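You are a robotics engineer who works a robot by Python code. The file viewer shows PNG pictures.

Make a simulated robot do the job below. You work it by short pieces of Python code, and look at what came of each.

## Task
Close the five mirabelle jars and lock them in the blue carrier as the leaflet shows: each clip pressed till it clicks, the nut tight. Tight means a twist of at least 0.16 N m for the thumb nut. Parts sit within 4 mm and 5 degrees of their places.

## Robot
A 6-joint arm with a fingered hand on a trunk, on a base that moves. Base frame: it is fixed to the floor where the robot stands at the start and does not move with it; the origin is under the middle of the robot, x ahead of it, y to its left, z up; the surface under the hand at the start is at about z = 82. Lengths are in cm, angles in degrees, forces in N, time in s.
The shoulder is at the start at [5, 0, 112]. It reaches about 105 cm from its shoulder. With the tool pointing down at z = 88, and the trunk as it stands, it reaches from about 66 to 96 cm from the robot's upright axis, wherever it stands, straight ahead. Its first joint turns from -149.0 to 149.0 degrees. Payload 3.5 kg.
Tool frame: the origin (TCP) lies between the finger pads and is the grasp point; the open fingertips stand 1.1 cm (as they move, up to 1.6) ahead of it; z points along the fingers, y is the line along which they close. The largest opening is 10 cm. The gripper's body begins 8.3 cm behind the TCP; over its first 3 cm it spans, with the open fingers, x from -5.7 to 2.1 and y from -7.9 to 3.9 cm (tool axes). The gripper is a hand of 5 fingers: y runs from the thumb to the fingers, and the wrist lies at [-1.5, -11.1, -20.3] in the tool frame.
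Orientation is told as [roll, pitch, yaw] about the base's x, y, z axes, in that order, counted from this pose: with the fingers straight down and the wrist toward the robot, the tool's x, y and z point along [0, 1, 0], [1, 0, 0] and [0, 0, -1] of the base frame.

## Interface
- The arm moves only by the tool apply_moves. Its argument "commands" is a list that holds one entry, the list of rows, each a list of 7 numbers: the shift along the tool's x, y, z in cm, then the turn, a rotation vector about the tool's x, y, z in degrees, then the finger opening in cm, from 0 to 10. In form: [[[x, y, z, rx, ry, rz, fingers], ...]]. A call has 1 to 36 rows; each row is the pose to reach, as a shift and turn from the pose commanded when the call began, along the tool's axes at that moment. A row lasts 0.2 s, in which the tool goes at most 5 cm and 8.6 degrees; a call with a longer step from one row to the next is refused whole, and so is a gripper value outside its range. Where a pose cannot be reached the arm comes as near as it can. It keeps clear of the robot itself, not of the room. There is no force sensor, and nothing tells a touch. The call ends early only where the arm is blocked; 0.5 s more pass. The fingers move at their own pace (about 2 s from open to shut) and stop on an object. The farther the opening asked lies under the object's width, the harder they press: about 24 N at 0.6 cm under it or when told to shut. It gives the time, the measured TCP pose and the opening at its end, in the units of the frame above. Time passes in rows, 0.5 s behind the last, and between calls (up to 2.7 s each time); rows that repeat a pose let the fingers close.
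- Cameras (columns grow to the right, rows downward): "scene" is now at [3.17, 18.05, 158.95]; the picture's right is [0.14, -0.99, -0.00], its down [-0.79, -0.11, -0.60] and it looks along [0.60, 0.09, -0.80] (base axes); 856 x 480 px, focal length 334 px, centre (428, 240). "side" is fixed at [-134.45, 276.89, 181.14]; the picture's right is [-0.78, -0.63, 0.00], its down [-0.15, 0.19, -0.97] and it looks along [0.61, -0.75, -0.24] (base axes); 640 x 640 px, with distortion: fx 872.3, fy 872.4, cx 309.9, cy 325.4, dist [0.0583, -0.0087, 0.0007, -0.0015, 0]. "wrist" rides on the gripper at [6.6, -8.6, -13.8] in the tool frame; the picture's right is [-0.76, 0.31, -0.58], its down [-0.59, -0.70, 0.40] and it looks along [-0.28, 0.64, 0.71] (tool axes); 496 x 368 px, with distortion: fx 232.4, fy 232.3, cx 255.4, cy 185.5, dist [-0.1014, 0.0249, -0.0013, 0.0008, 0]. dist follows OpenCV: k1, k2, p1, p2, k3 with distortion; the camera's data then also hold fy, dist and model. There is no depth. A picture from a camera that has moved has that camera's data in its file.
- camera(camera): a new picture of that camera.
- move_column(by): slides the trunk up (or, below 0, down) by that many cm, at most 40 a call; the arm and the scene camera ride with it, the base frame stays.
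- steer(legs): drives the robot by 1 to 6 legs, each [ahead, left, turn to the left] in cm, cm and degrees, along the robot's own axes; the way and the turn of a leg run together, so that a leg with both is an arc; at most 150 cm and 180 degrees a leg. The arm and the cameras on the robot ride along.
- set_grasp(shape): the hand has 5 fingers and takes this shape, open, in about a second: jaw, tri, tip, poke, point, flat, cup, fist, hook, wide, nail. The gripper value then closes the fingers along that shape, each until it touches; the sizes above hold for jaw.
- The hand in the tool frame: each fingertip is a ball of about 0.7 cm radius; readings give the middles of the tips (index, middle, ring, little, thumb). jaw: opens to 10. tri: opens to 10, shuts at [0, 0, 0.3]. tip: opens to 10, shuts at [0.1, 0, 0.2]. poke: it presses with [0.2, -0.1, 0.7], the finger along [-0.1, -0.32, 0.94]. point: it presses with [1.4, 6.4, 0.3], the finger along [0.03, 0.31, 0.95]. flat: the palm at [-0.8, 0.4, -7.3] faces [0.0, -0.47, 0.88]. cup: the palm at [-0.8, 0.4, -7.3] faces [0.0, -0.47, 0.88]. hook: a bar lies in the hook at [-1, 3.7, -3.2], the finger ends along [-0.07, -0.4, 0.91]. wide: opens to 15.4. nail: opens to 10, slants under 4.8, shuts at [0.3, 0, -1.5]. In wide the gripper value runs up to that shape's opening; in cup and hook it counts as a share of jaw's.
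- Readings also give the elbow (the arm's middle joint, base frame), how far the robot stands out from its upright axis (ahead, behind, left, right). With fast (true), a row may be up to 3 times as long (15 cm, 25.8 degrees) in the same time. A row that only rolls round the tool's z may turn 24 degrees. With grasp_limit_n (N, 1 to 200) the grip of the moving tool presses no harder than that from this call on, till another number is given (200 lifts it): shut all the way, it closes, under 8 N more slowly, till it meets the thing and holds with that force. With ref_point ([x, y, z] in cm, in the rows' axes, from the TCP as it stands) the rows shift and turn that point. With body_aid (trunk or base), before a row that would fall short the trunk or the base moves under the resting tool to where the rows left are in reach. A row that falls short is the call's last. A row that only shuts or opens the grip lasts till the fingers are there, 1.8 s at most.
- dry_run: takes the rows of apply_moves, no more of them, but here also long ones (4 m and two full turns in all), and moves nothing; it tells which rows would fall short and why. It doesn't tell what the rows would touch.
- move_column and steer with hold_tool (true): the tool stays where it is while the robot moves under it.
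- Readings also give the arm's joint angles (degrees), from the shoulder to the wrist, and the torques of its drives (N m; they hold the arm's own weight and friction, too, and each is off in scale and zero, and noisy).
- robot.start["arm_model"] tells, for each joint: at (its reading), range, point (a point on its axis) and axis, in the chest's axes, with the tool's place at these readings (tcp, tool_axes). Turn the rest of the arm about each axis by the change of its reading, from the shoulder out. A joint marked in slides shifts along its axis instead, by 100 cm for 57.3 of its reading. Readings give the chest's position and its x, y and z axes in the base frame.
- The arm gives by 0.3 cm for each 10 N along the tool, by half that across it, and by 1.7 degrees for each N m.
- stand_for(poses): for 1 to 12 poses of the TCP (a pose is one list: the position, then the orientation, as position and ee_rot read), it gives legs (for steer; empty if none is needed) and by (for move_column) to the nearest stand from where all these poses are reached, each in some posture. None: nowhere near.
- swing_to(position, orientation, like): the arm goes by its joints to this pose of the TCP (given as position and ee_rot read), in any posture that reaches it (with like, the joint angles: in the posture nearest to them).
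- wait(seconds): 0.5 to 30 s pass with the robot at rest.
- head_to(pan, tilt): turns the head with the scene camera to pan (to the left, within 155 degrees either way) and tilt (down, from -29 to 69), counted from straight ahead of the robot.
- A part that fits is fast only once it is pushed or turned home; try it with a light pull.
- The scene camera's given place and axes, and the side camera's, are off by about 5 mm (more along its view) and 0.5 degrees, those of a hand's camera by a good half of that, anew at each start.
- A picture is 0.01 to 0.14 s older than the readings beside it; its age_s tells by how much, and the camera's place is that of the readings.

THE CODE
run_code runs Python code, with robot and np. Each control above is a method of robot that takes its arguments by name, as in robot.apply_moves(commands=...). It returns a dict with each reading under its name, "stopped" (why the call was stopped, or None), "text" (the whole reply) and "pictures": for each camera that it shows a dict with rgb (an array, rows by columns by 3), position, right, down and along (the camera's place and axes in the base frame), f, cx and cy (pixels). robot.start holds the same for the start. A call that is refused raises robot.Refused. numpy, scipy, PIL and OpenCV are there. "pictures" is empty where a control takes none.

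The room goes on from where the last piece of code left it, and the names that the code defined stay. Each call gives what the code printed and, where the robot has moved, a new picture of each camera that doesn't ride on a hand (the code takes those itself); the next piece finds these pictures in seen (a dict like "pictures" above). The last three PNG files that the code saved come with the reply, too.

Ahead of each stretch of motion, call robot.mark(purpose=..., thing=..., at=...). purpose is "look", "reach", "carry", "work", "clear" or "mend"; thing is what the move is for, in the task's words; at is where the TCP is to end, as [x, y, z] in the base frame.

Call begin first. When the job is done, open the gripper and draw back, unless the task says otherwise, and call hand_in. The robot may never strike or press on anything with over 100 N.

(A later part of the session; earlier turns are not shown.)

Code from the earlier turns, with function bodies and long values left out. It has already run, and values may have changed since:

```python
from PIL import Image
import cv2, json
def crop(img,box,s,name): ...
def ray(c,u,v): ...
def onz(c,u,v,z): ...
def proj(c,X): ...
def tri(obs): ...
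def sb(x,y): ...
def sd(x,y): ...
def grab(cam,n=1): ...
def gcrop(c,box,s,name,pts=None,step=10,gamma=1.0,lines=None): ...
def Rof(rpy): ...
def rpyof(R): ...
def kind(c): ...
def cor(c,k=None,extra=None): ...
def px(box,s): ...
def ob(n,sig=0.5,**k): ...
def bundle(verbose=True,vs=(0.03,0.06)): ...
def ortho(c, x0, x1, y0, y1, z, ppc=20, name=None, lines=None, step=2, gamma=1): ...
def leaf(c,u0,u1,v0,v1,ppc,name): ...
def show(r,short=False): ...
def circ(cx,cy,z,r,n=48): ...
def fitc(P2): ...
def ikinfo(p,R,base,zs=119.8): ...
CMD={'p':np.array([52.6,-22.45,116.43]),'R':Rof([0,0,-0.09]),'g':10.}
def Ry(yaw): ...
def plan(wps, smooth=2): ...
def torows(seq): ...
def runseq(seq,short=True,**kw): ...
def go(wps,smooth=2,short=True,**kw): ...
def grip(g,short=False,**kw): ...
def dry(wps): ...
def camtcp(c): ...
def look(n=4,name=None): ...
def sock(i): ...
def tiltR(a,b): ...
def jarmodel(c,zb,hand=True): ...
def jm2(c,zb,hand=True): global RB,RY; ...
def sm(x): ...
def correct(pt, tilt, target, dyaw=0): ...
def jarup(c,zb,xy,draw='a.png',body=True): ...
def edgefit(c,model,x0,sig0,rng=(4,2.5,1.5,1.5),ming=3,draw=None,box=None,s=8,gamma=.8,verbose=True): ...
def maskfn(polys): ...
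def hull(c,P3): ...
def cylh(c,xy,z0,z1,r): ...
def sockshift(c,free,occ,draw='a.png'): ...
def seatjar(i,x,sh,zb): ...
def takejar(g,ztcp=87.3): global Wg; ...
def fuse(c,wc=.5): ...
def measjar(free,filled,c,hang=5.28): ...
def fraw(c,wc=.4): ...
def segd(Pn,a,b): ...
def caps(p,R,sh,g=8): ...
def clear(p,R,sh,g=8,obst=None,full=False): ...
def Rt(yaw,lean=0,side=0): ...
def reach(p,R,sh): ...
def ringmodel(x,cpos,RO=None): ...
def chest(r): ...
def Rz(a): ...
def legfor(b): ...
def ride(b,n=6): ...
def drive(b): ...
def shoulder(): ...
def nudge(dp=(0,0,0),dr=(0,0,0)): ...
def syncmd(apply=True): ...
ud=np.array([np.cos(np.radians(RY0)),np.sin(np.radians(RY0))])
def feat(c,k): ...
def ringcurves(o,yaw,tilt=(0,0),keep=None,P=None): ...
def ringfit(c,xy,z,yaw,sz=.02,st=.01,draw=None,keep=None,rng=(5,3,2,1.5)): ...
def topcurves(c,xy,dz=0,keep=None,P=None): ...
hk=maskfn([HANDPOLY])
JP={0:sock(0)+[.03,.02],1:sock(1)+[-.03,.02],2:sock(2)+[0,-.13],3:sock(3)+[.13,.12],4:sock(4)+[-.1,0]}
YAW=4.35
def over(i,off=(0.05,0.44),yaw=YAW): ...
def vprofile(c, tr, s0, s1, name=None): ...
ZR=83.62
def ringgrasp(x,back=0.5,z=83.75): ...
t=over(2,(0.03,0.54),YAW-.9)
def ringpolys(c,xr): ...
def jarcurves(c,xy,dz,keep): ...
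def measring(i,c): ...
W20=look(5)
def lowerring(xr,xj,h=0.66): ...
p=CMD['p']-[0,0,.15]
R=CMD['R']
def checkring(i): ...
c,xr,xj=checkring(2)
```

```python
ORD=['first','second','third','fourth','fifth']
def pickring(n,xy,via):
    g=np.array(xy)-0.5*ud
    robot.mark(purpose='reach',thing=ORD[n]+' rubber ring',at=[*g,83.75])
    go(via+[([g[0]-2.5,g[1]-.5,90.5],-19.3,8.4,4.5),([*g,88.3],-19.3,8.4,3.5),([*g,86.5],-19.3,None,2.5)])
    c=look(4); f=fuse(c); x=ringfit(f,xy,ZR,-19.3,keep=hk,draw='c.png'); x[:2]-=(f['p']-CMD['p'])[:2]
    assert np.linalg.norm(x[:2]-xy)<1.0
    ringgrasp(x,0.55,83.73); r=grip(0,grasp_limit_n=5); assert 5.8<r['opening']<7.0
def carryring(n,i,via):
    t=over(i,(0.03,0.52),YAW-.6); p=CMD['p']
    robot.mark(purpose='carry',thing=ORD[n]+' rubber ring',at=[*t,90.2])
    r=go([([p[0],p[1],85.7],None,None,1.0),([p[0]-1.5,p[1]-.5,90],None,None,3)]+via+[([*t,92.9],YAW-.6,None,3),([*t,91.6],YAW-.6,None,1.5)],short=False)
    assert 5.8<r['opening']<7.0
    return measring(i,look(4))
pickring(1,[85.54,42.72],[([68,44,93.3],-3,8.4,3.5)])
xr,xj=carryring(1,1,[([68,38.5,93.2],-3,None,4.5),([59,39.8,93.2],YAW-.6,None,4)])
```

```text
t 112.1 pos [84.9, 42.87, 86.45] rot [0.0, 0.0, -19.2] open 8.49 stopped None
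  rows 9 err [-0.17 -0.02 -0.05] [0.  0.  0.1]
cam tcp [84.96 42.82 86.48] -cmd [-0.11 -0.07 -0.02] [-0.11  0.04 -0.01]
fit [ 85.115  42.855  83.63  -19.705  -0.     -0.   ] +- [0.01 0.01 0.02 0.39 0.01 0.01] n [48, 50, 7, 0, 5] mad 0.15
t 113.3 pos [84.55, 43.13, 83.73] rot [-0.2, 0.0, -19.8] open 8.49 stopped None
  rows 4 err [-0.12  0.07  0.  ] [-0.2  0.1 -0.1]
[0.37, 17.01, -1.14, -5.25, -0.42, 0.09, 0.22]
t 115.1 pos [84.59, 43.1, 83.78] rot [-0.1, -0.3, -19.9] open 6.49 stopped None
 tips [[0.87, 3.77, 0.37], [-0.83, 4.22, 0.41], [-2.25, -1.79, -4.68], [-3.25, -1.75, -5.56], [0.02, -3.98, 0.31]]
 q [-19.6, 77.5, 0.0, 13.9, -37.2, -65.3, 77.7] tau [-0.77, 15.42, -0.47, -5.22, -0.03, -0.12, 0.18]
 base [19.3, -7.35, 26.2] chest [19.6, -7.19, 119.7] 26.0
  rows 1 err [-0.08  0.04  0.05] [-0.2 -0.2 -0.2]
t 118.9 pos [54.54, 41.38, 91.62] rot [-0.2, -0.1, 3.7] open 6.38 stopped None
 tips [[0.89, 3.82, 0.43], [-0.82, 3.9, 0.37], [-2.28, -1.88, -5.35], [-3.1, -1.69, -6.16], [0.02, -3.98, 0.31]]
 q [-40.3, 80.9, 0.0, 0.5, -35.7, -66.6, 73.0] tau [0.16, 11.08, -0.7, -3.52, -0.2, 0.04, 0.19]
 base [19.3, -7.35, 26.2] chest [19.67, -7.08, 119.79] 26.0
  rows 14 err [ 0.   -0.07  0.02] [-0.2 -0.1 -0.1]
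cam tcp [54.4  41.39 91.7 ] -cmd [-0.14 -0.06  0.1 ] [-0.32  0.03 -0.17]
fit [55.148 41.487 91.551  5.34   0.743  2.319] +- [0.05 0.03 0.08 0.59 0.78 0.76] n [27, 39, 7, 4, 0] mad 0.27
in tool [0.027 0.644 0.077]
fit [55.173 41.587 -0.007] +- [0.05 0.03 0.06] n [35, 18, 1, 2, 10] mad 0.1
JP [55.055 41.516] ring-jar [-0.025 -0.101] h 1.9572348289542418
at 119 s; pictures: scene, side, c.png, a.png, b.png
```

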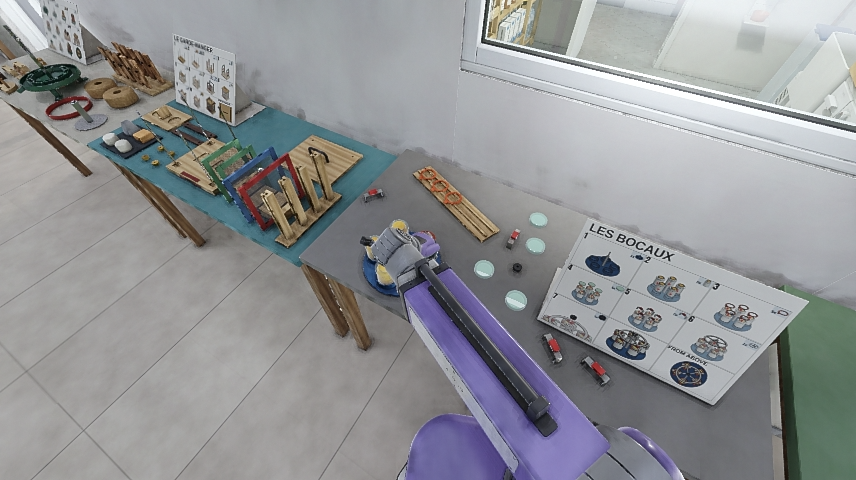

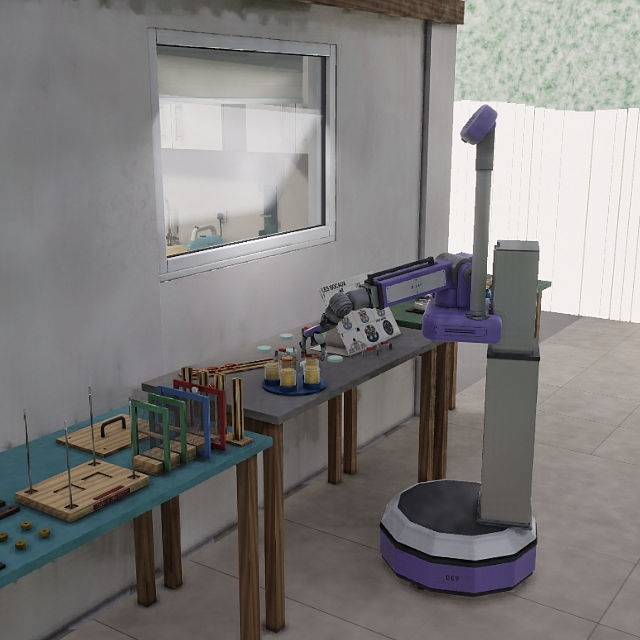

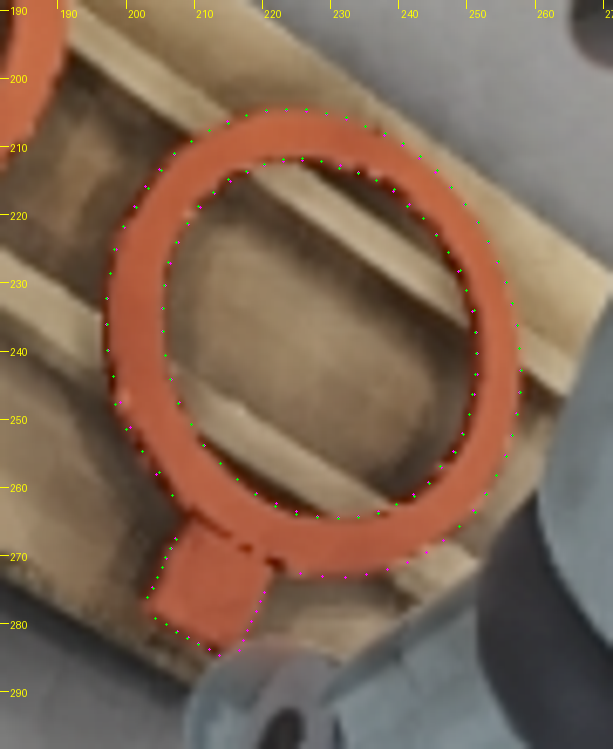

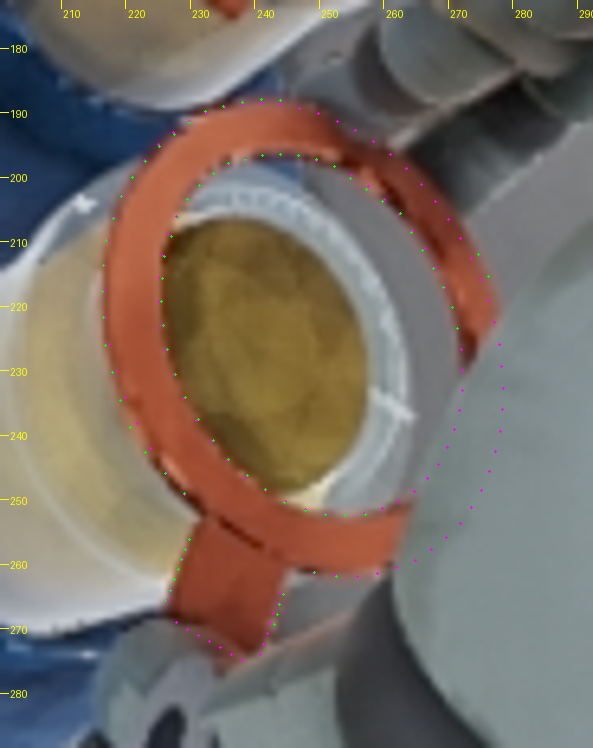

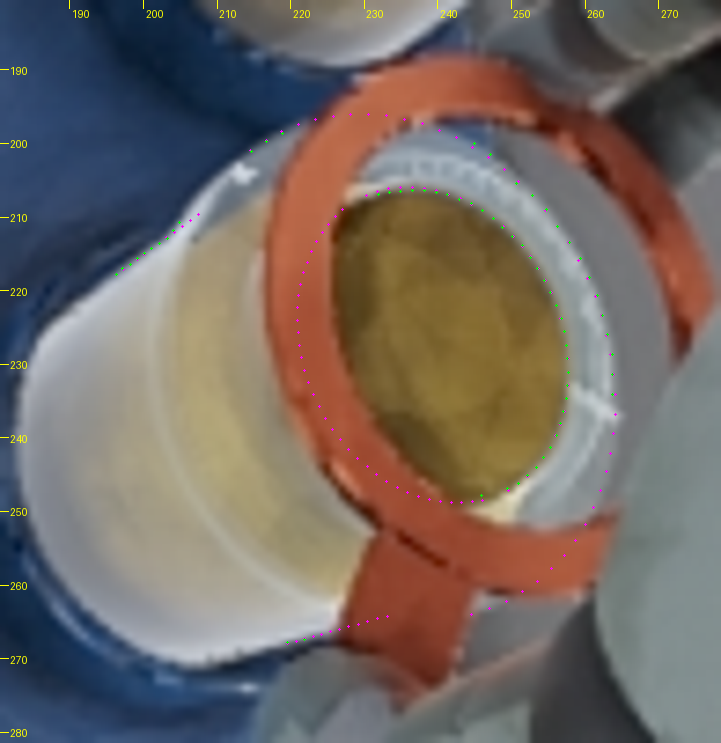

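```python
def placering(n,i,xr,xj):
    lowerring(xr,xj,h=0.56)
    xr2,xj2=measring(i,look(3))
    assert np.linalg.norm(xr2[:2]-xj2[:2])<.25 and np.abs(xr2[4:6]).max()<6 and abs(xr2[2]-xj2[2]-89.6-.6)<.3
    robot.mark(purpose='clear',thing=ORD[n]+' rubber ring',at=[*CMD['p'][:2],92.8])
    grip(7.8,short=True); go([(CMD['p']+[0,0,2.6],None,None,1.5)],smooth=1)
    c,xr,xj=checkring(i); return xr,xj
xr,xj=placering(1,1,xr,xj); JP[1]=(JP[1]+xj[:2])/2
```

```text
t 120.1 pos [54.53, 41.5, 90.26] rot [-0.2, -0.1, 3.7] open 6.38 stopped None
  rows 4 err [-0.03 -0.05  0.06] [-0.2 -0.1 -0.1]
[-0.5, 10.62, -0.39, -3.97, -0.19, 0.0, 0.26]
cam tcp [54.53 41.44 90.28] -cmd [-0.04 -0.11  0.08] [-0.32 -0.06 -0.2 ]
fit [55.204 41.568 90.246  5.614 -1.075  0.08 ] +- [0.05 0.03 0.08 0.62 0.83 0.86] n [26, 37, 7, 4, 0] mad 0.28
in tool [ 0.014  0.661 -0.008]
fit [55.222 41.536 -0.038] +- [0.04 0.02 0.05] n [25, 0, 36, 0, 10] mad 0.21
JP [55.055 41.516] ring-jar [-0.018  0.033] h 0.6836768600689709
t 121.8 pos [54.5, 41.5, 90.23] rot [-0.3, -0.1, 3.7] open 7.81 stopped None
  rows 1 err [-0.06 -0.05  0.03] [-0.3 -0.1 -0.1]
t 122.8 pos [54.61, 41.44, 92.75] rot [-0.2, 0.0, 3.7] open 7.81 stopped None
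  rows 3 err [ 0.05 -0.11 -0.05] [-0.2 -0.  -0. ]
cam tcp [54.44 41.48 92.75] -cmd [-0.12 -0.07 -0.06] [-0.23  0.11 -0.14]
fit [55.095 41.602 89.962  5.641  0.117 -0.728] +- [0.04 0.03 0.07 0.46 0.67 0.68] n [54, 34, 7, 0, 4] mad 0.13
fit [55.126 41.515  0.042] +- [0.03 0.02 0.07] n [11, 0, 36, 0, 6] mad 0.13
ring-jar [-0.031  0.087] h 0.3197561026972835 yaw 5.640633906577414
at 123 s; pictures: scene, side, b.png, a.png
```

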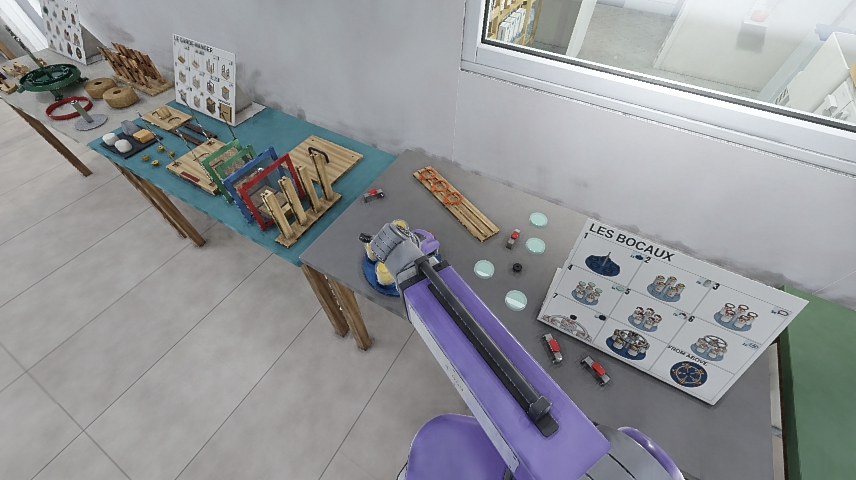

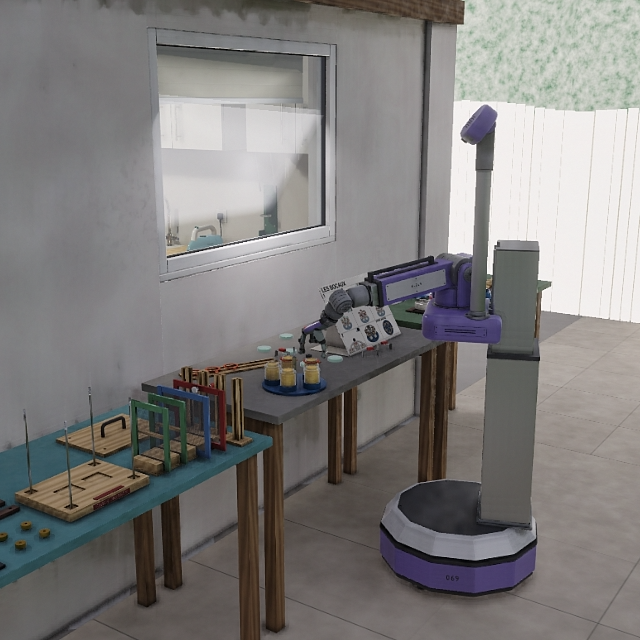

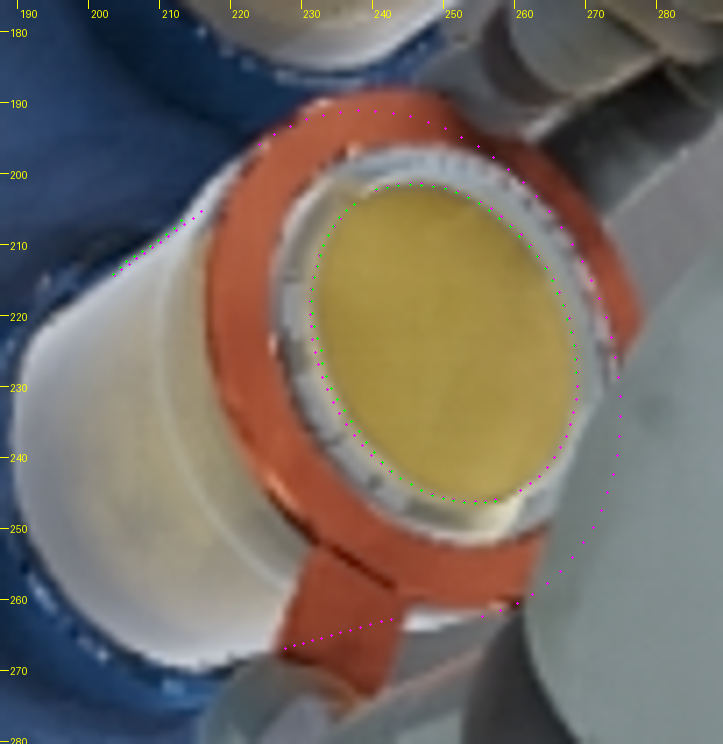

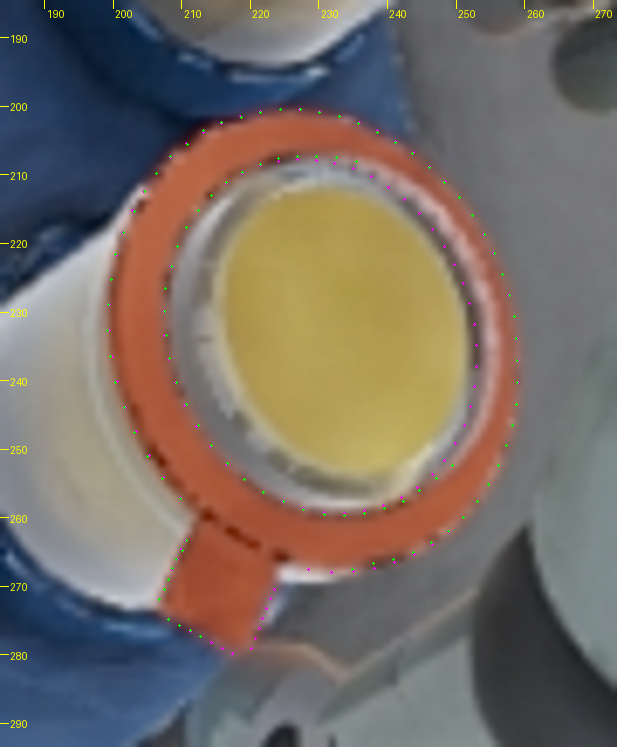

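```python
S6=grab('scene',6); c6=cor(S6)
for k,xy in ((3,[87.9,49.6]),(2,[90.3,56.6]),(1,[92.9,63.7])):
    print(k,end=' '); ringfit(c6,xy,ZR,-19,rng=(2,1,1))
pickring(2,[87.7,49.7],[([60,40.5,93.5],0,8.4,3.5),([68,42.5,93.5],-5,8.4,4.5)])
xr,xj=carryring(2,0,[([68,48.5,98.4],-3,None,4.5),([49.5,48.3,98.4],YAW-.6,None,4.5)])
```

```text
3 fit [ 87.703  49.875  83.62  -19.807   0.     -0.   ] +- [0.06 0.05 0.02 1.81 0.01 0.01] n [53, 33, 7, 7, 7] mad 0.3
2 fit [ 90.308  56.966  83.621 -19.117   0.     -0.   ] +- [0.06 0.06 0.02 2.22 0.01 0.01] n [52, 33, 7, 7, 7] mad 0.33
1 fit [ 92.952  64.131  83.62  -15.878  -0.     -0.   ] +- [0.07 0.06 0.02 2.17 0.01 0.01] n [42, 26, 7, 7, 7] mad 0.21
t 126.2 pos [87.28, 50.01, 86.5] rot [-0.1, -0.1, -19.4] open 8.46 stopped None
  rows 12 err [0.05 0.14 0.  ] [-0.1 -0.1 -0.1]
cam tcp [87.04 49.91 86.46] -cmd [-0.18  0.05 -0.04] [-0.24  0.15  0.01]
fit [ 87.624  49.64   83.633 -19.67   -0.     -0.   ] +- [0.01 0.01 0.02 0.4  0.01 0.01] n [53, 50, 7, 0, 4] mad 0.18
t 127.4 pos [87.15, 49.67, 83.62] rot [-0.2, -0.1, -19.9] open 8.46 stopped None
  rows 4 err [ 0.02 -0.11 -0.11] [-0.2 -0.  -0.2]
[-0.12, 18.84, -0.89, -4.66, -0.34, 0.03, 0.27]
t 129.1 pos [87.1, 49.86, 83.81] rot [-0.2, -0.2, -19.9] open 6.22 stopped None
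 tips [[0.91, 3.8, 0.38], [-0.86, 3.89, 0.46], [-2.31, -1.81, -4.71], [-3.22, -1.83, -5.62], [-0.02, -4.02, 0.24]]
 q [-21.8, 78.6, 0.0, 17.6, -37.3, -67.6, 78.9] tau [-1.88, 16.34, -0.55, -4.61, 0.3, -0.17, 0.25]
 base [19.3, -7.35, 26.2] chest [19.6, -7.17, 119.71] 26.0
  rows 1 err [-0.03  0.08  0.08] [-0.3 -0.1 -0.2]
t 133.6 pos [48.75, 48.3, 91.59] rot [-0.2, 0.1, 3.8] open 6.28 stopped None
 tips [[0.91, 3.8, 0.38], [-0.89, 3.7, 0.47], [-2.29, -1.94, -5.16], [-3.04, -1.68, -6.05], [-0.13, -4.16, 0.23]]
 q [-49.0, 81.6, 0.0, 3.2, -36.7, -72.2, 79.8] tau [0.35, 12.64, -0.64, -3.21, -0.33, -0.03, 0.21]
 base [19.3, -7.35, 26.2] chest [19.6, -7.13, 119.79] 26.0
  rows 17 err [-0.03 -0.01 -0.01] [-0.2  0.1  0.1]
cam tcp [48.78 48.34 91.56] -cmd [ 0.    0.04 -0.04] [-0.35  0.06  0.06]
fit [49.3   48.565 91.457  5.838 -2.647  0.08 ] +- [0.04 0.02 0.07 0.54 0.8  0.77] n [30, 40, 7, 5, 0] mad 0.18
in tool [0.218 0.547 0.129]
fit [49.46  48.321 -0.011] +- [0.05 0.03 0.06] n [36, 18, 10, 0, 10] mad 0.19
JP [49.292 48.37 ] ring-jar [-0.16   0.244] h 1.8684693258535532
at 134 s; pictures: scene, side, c.png, a.png, b.png
```

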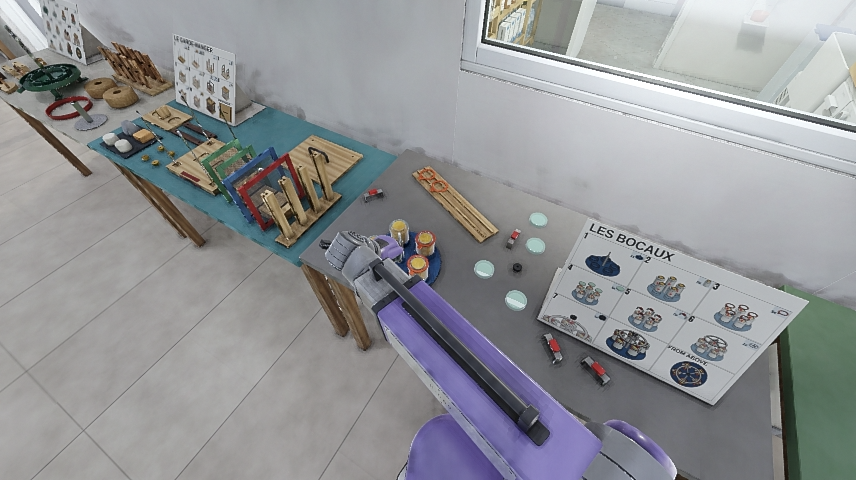

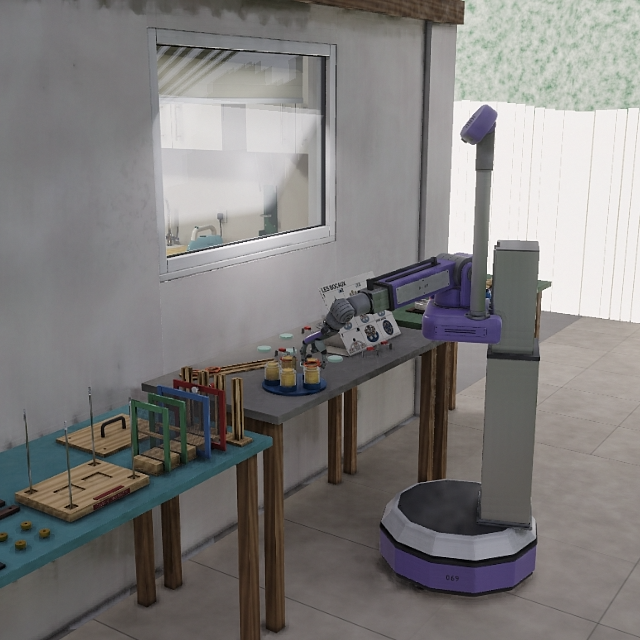

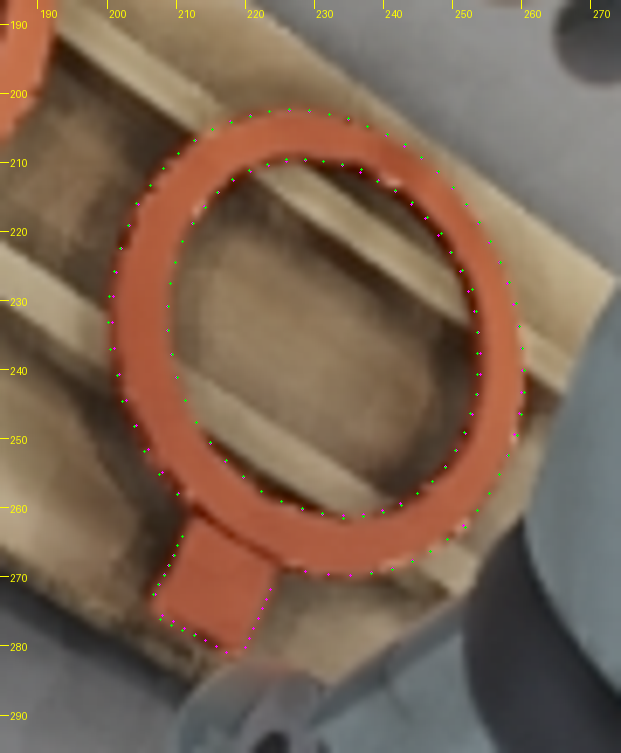

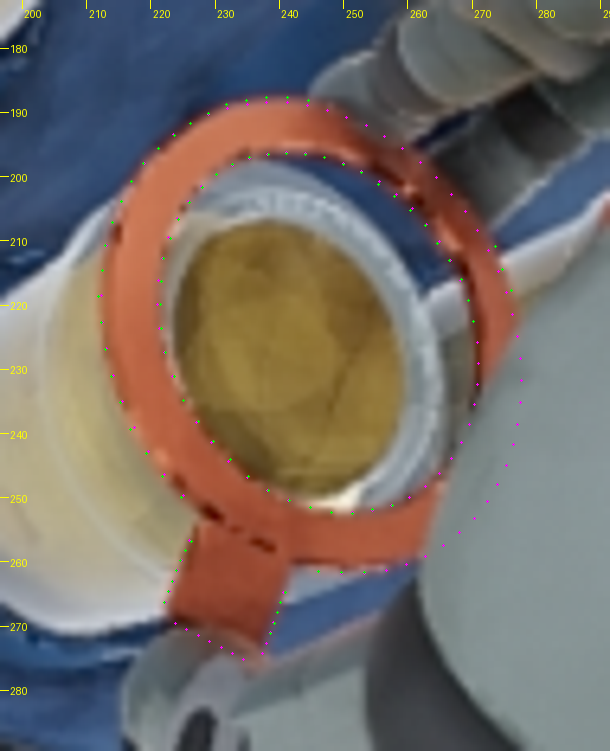

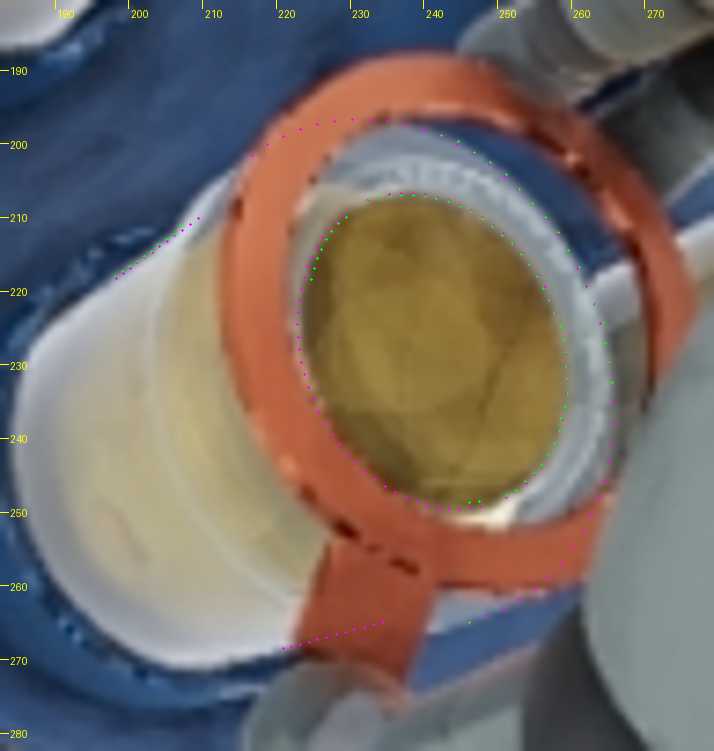

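```python
xr,xj=placering(2,0,xr,xj); JP[0]=(JP[0]+xj[:2])/2
for sxy in ((34,4),(33,5),(35,3)):
    sh=np.array([*sxy,119.75])
    print(sxy,[np.round(reach(p_,Ry(y_),sh)[0],1) for p_,y_ in (([92.4,64.1,83.7],-19.3),([89.8,57,83.7],-19.3),([*over(3),90.2],4),([*over(3),93],4),([*over(4),90.2],4),([*over(4),93],4),([*over(4),98.4],4))])
```

```text
t 134.7 pos [48.93, 48.03, 90.28] rot [-0.4, 0.1, 2.1] open 6.28 stopped None
  rows 4 err [ 0.   -0.05 -0.01] [-0.4  0.1 -0.2]
[-0.37, 12.38, -0.42, -3.79, -0.51, 0.03, 0.25]
cam tcp [48.73 47.94 90.33] -cmd [-0.2  -0.13  0.04] [-0.44  0.01 -0.22]
fit [49.493 48.326 90.209  4.162 -4.994 -1.633] +- [0.05 0.02 0.07 0.52 0.75 0.81] n [28, 41, 7, 6, 0] mad 0.15
in tool [0.271 0.619 0.085]
fit [49.448 48.32  -0.013] +- [0.03 0.02 0.05] n [35, 0, 36, 0, 10] mad 0.16
JP [49.292 48.37 ] ring-jar [0.044 0.006] h 0.621737821179309
t 136.5 pos [48.93, 48.04, 90.26] rot [-0.2, 0.1, 2.1] open 7.79 stopped None
  rows 1 err [ 0.   -0.04 -0.03] [-0.2  0.1 -0.2]
t 137.6 pos [48.9, 48.17, 92.84] rot [-0.2, 0.1, 2.1] open 7.79 stopped None
  rows 3 err [-0.03  0.09 -0.05] [-0.2  0.1 -0.2]
cam tcp [48.8  48.07 92.83] -cmd [-0.13 -0.01 -0.07] [-0.34  0.02 -0.22]
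fit [49.45  48.439 89.986  4.578  0.016 -0.761] +- [0.04 0.02 0.07 0.46 0.65 0.69] n [56, 37, 7, 0, 6] mad 0.16
fit [49.394 48.402  0.058] +- [0.03 0.02 0.06] n [18, 0, 36, 0, 7] mad 0.11
ring-jar [0.055 0.037] h 0.3286598913235821 yaw 4.578387639840947
(34, 4) [np.float64(79.9), np.float64(72.9), np.float64(51.6), np.float64(51.2), np.float64(51.2), np.float64(50.8), np.float64(50.4)]
(33, 5) [np.float64(79.7), np.float64(72.7), np.float64(51.0), np.float64(50.6), np.float64(50.4), np.float64(50.0), np.float64(49.6)]
(35, 3) [np.float64(80.1), np.float64(73.0), np.float64(52.2), np.float64(51.8), np.float64(52.0), np.float64(51.6), np.float64(51.2)]
at 138 s; pictures: scene, side, b.png, a.png
```

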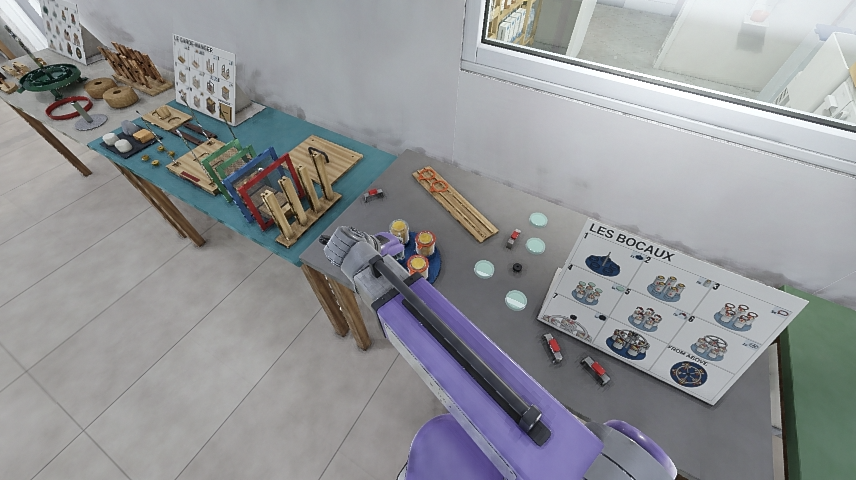

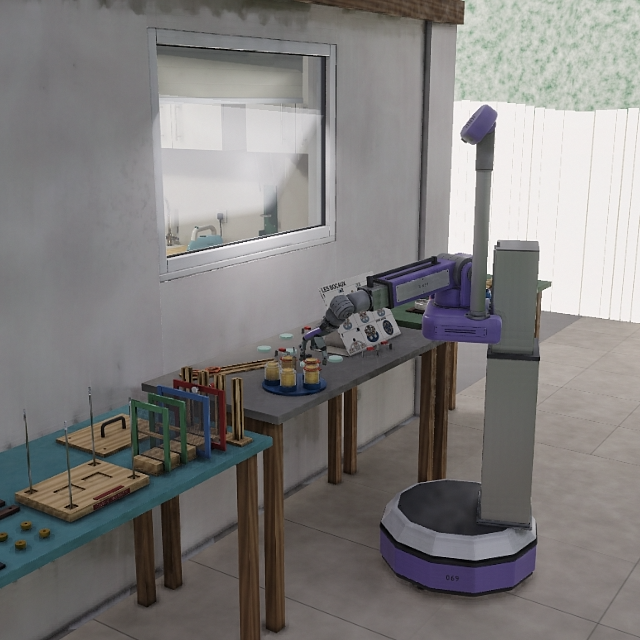

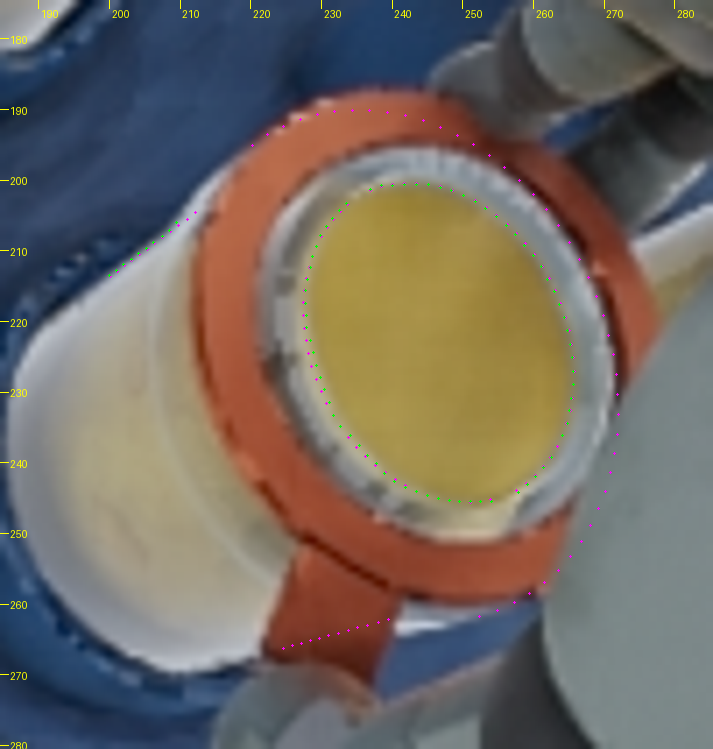

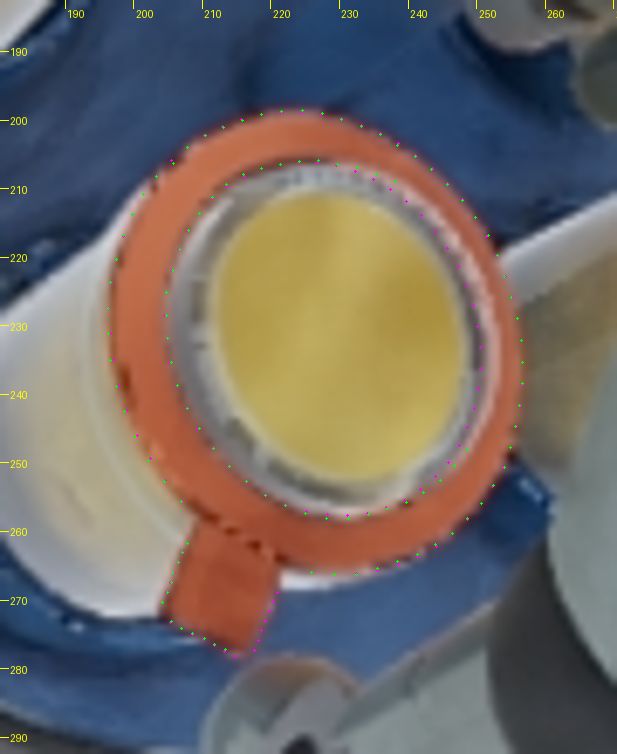

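```python
robot.mark(purpose='reach',thing='fourth rubber ring',at=[89.8,57,83.75])
p=CMD['p']; r=go([([p[0],p[1]+.3,98.6],0,8.4,3.5)],smooth=1)
r=drive([28.7,3.3,26]); print(shoulder())
pickring(3,[90.2,56.8],[([70,57,97.5],-6,8.4,4.5)])
xr,xj=carryring(3,4,[([70,58.5,93.3],-3,None,4.5),([58,57.5,93.3],YAW-.6,None,4.5)])
```

```text
t 138.7 pos [48.92, 48.31, 98.48] rot [-0.5, 0.0, 0.0] open 8.29 stopped None
  rows 3 err [-0.01 -0.07 -0.12] [-0.5  0.   0. ]
t 140.3 pos [58.18, 59.03, 98.42] rot [-0.5, 0.1, 0.1] open 8.29 stopped None
 tips [[0.83, 4.83, 0.22], [-0.88, 4.87, 0.33], [-2.37, -1.69, -4.1], [-3.28, -1.59, -4.86], [-0.01, -5.04, 0.35]]
 q [-49.1, 89.0, 0.0, 3.3, -36.1, -80.6, 78.3] tau [0.0, 13.0, -0.37, -0.3, -0.38, -0.09, 0.28]
 base [28.94, 2.92, 26.2] chest [28.81, 3.45, 119.66] 26.08
 leg [12.8  5.4  0. ] cmd [58.07 59.   98.6 ] [0.  0.  0.1]
sync: dp [ 0.05 -0.04 -0.11] dR [-0.44  0.1   0.02] 8
[ 33.301   5.648 119.66 ]
t 142.9 pos [89.92, 56.99, 86.48] rot [0.0, 0.0, -18.9] open 8.29 stopped None
  rows 11 err [ 0.19  0.02 -0.02] [0.  0.  0.4]
cam tcp [89.81 56.9  86.44] -cmd [ 0.08 -0.07 -0.06] [-0.09 -0.    0.36]
fit [ 89.807  56.844  83.623 -20.306  -0.     -0.   ] +- [0.01 0.01 0.02 0.38 0.01 0.01] n [47, 50, 7, 0, 5] mad 0.1
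t 144.0 pos [89.31, 57.23, 83.6] rot [0.1, 0.0, -20.2] open 8.29 stopped None
  rows 4 err [ 0.09  0.19 -0.13] [ 0.1 -0.   0.1]
[-0.47, 16.56, -0.52, -5.44, -0.35, -0.04, 0.33]
t 145.6 pos [89.26, 57.22, 83.7] rot [0.0, -0.3, -20.2] open 6.77 stopped None
 tips [[0.84, 3.86, 0.41], [-0.88, 4.31, 0.35], [-2.38, -1.79, -4.55], [-3.25, -1.66, -5.46], [0.06, -3.97, 0.26]]
 q [-24.2, 77.4, 0.0, 13.7, -37.9, -68.2, 82.1] tau [-0.55, 15.05, -0.73, -5.18, 0.14, -0.12, 0.23]
 base [28.92, 2.9, 26.2] chest [28.94, 3.41, 119.78] 26.08
  rows 1 err [ 0.04  0.18 -0.03] [-0.1 -0.3  0.1]
t 149.0 pos [53.29, 55.93, 91.6] rot [0.2, -0.2, 3.9] open 6.01 stopped None
 tips [[0.83, 3.78, 0.27], [-0.84, 3.78, 0.41], [-2.26, -1.82, -5.25], [-3.16, -1.66, -5.94], [0.13, -3.94, 0.27]]
 q [-53.4, 80.8, 0.0, 0.8, -37.6, -73.9, 84.3] tau [0.18, 11.31, -0.42, -3.64, -0.22, -0.07, 0.18]
 base [28.92, 2.9, 26.2] chest [28.84, 3.5, 119.71] 26.09
  rows 15 err [-0.07 -0.01  0.  ] [ 0.2 -0.2  0.2]
cam tcp [53.25 55.92 91.7 ] -cmd [-0.11 -0.02  0.1 ] [-0.04 -0.3   0.05]
fit [54.017 56.048 91.651  5.192 -0.092  1.825] +- [0.06 0.03 0.08 0.62 0.84 0.78] n [24, 37, 7, 5, 0] mad 0.25
in tool [ 0.068  0.705 -0.026]
fit [54.027 56.016  0.014] +- [0.05 0.03 0.06] n [36, 19, 0, 0, 10] mad 0.13
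JP [53.881 56.005] ring-jar [-0.01   0.032] h 2.0366609541082994
at 149 s; pictures: scene, side, c.png, a.png, b.png
```

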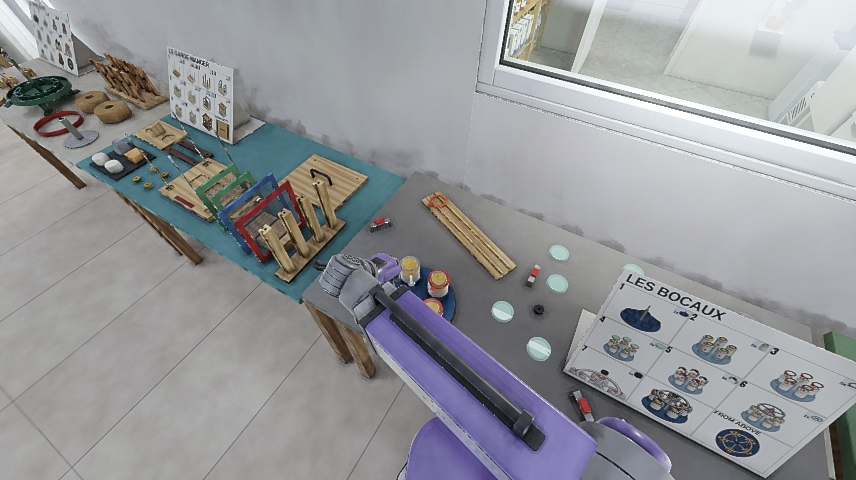

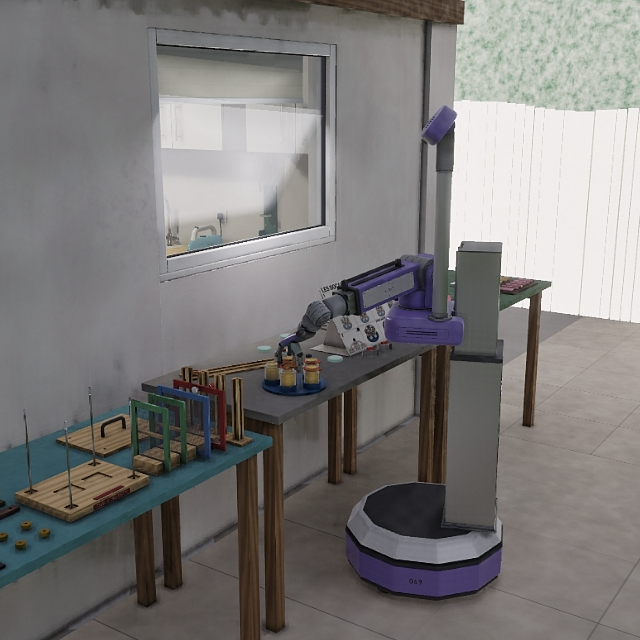

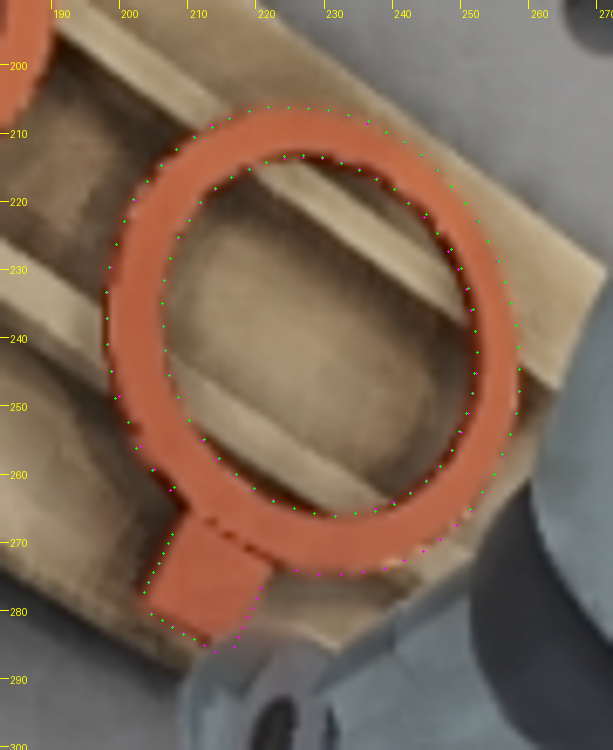

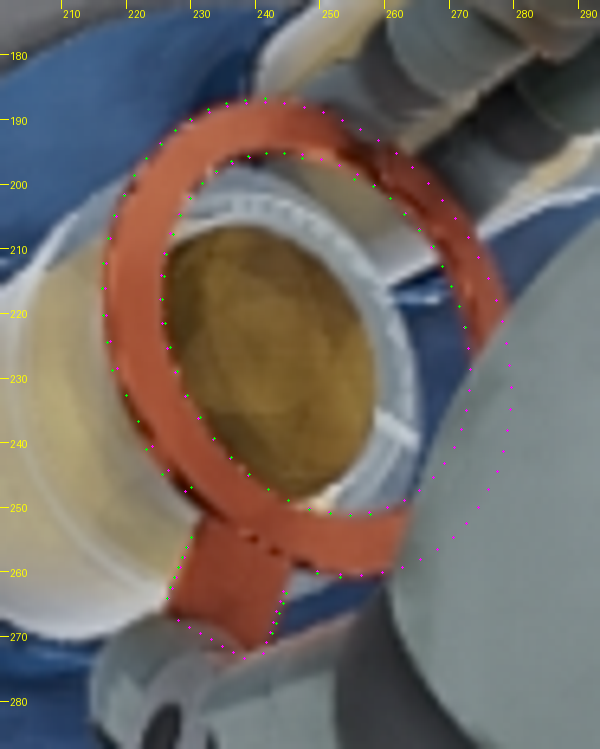

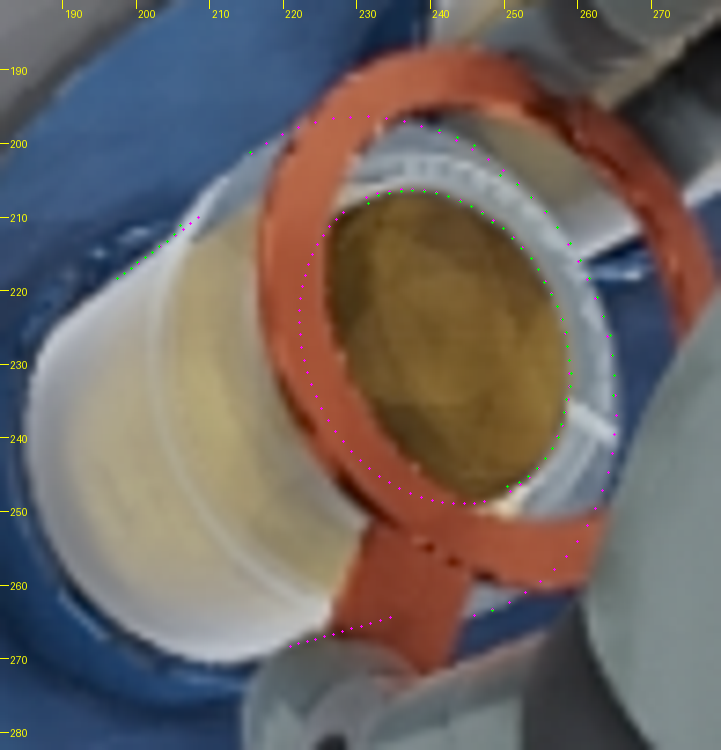

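```python
def placering(n,i,xr,xj,h=.6):
    lowerring(xr,xj,h=h)
    xr2,xj2=measring(i,look(3))
    assert np.linalg.norm(xr2[:2]-xj2[:2])<.25 and np.abs(xr2[4:6]).max()<7 and abs(xr2[2]-xj2[2]-89.6-.6)<.3
    robot.mark(purpose='clear',thing=ORD[n]+' rubber ring',at=[*CMD['p'][:2],92.8])
    grip(7.8,short=True); go([(CMD['p']+[0,0,2.6],None,None,1.5)],smooth=1)
    c,xr,xj=checkring(i); JP[i]=(JP[i]+xj[:2])/2
    assert abs(xr[2]-xj[2]-89.9)<.15 and np.abs(xr[4:6]).max()<2.5
    return xr,xj
xr,xj=placering(3,4,xr,xj)
Image.open('a.png').save('d.png')
pickring(4,[92.55,63.95],[([58,58,93.5],2,8.4,3.5),([70,60.5,93.5],-5,8.4,4.5)])
xr,xj=carryring(4,3,[([70,56,93.2],YAW-.6,None,4.5)])
```

```text
t 150.2 pos [53.27, 55.94, 90.16] rot [0.1, -0.4, 3.8] open 5.99 stopped None
  rows 4 err [-0.1   0.03 -0.  ] [ 0.1 -0.4  0.1]
[-1.2, 10.08, -0.36, -3.39, 0.07, -0.1, 0.24]
cam tcp [53.15 55.91 90.25] -cmd [-0.23  0.    0.08] [-0.05 -0.4  -0.03]
fit [53.989 55.991 90.233  5.687 -1.443 -0.452] +- [0.06 0.03 0.08 0.62 0.87 0.88] n [25, 32, 7, 4, 0] mad 0.22
in tool [ 0.027  0.698 -0.048]
fit [54.005 55.963 -0.089] +- [0.04 0.02 0.05] n [25, 0, 36, 0, 10] mad 0.25
JP [53.881 56.005] ring-jar [-0.016  0.029] h 0.7223820298418531
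t 151.8 pos [53.21, 55.89, 90.15] rot [0.1, -0.3, 3.8] open 7.89 stopped None
  rows 1 err [-0.16 -0.02 -0.01] [ 0.1 -0.3  0.1]
t 152.8 pos [53.37, 55.89, 92.72] rot [0.1, -0.2, 3.8] open 7.88 stopped None
  rows 3 err [-0.   -0.02 -0.04] [ 0.1 -0.2  0.1]
cam tcp [53.23 55.86 92.68] -cmd [-0.15 -0.05 -0.08] [-0.   -0.34  0.01]
fit [53.88  56.07  89.923  5.532 -0.596 -0.793] +- [0.04 0.02 0.07 0.46 0.68 0.68] n [54, 33, 7, 0, 4] mad 0.12
fit [53.943 55.986  0.03 ] +- [0.04 0.02 0.07] n [10, 0, 36, 0, 6] mad 0.2
ring-jar [-0.063  0.084] h 0.2928318061440933 yaw 5.5323272832064445
t 156.1 pos [92.22, 64.25, 86.31] rot [0.1, 0.1, -19.4] open 8.45 stopped None
  rows 13 err [ 0.14  0.13 -0.19] [ 0.1  0.1 -0.1]
cam tcp [92.12 64.33 86.45] -cmd [ 0.04  0.21 -0.05] [ 0.02  0.03 -0.1 ]
fit [ 92.461  63.906  83.627 -19.967  -0.     -0.   ] +- [0.01 0.01 0.02 0.43 0.01 0.01] n [49, 50, 7, 0, 4] mad 0.13
t 157.3 pos [91.91, 64.19, 83.75] rot [0.0, 0.0, -19.9] open 8.45 stopped None
  rows 4 err [0.01 0.18 0.02] [0.  0.  0.1]
[-0.54, 18.36, -0.4, -4.91, -0.37, -0.04, 0.29]
t 159.0 pos [91.76, 64.1, 83.68] rot [0.0, -0.1, -20.0] open 6.71 stopped None
 tips [[0.9, 3.78, 0.35], [-0.88, 3.86, 0.42], [-2.29, -1.79, -4.7], [-3.27, -1.7, -5.62], [-0.12, -4.06, 0.26]]
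 q [-25.9, 78.6, 0.0, 17.7, -37.5, -70.0, 82.4] tau [-1.15, 17.03, -0.61, -4.55, 0.27, -0.31, 0.24]
 base [28.92, 2.9, 26.2] chest [28.92, 3.47, 119.73] 26.08
  rows 1 err [-0.14  0.09 -0.05] [-0.  -0.1 -0. ]
t 162.9 pos [62.24, 53.95, 91.55] rot [-0.3, 0.0, 3.9] open 6.29 stopped None
 tips [[0.87, 3.95, 0.33], [-0.97, 3.92, 0.32], [-2.31, -1.91, -5.39], [-3.13, -1.59, -6.09], [-0.12, -4.06, 0.26]]
 q [-42.6, 81.1, 0.0, 1.2, -36.0, -67.9, 74.8] tau [0.42, 11.65, -0.64, -4.28, -0.31, 0.03, 0.28]
 base [28.92, 2.9, 26.2] chest [28.75, 3.37, 119.76] 26.08
  rows 14 err [-0.09  0.01 -0.05] [-0.3 -0.   0.1]
cam tcp [62.12 53.85 91.61] -cmd [-0.21 -0.09  0.01] [-0.15  0.12  0.08]
fit [62.899 54.025 91.488  5.642 -0.751  0.688] +- [0.05 0.03 0.08 0.57 0.78 0.75] n [27, 40, 7, 4, 0] mad 0.19
in tool [0.06  0.644 0.099]
fit [62.85  54.024 -0.026] +- [0.05 0.03 0.06] n [36, 18, 0, 0, 10] mad 0.13
JP [62.85  54.003] ring-jar [0.049 0.001] h 1.91382875493143
at 163 s; pictures: scene, side, c.png, a.png, b.png
```

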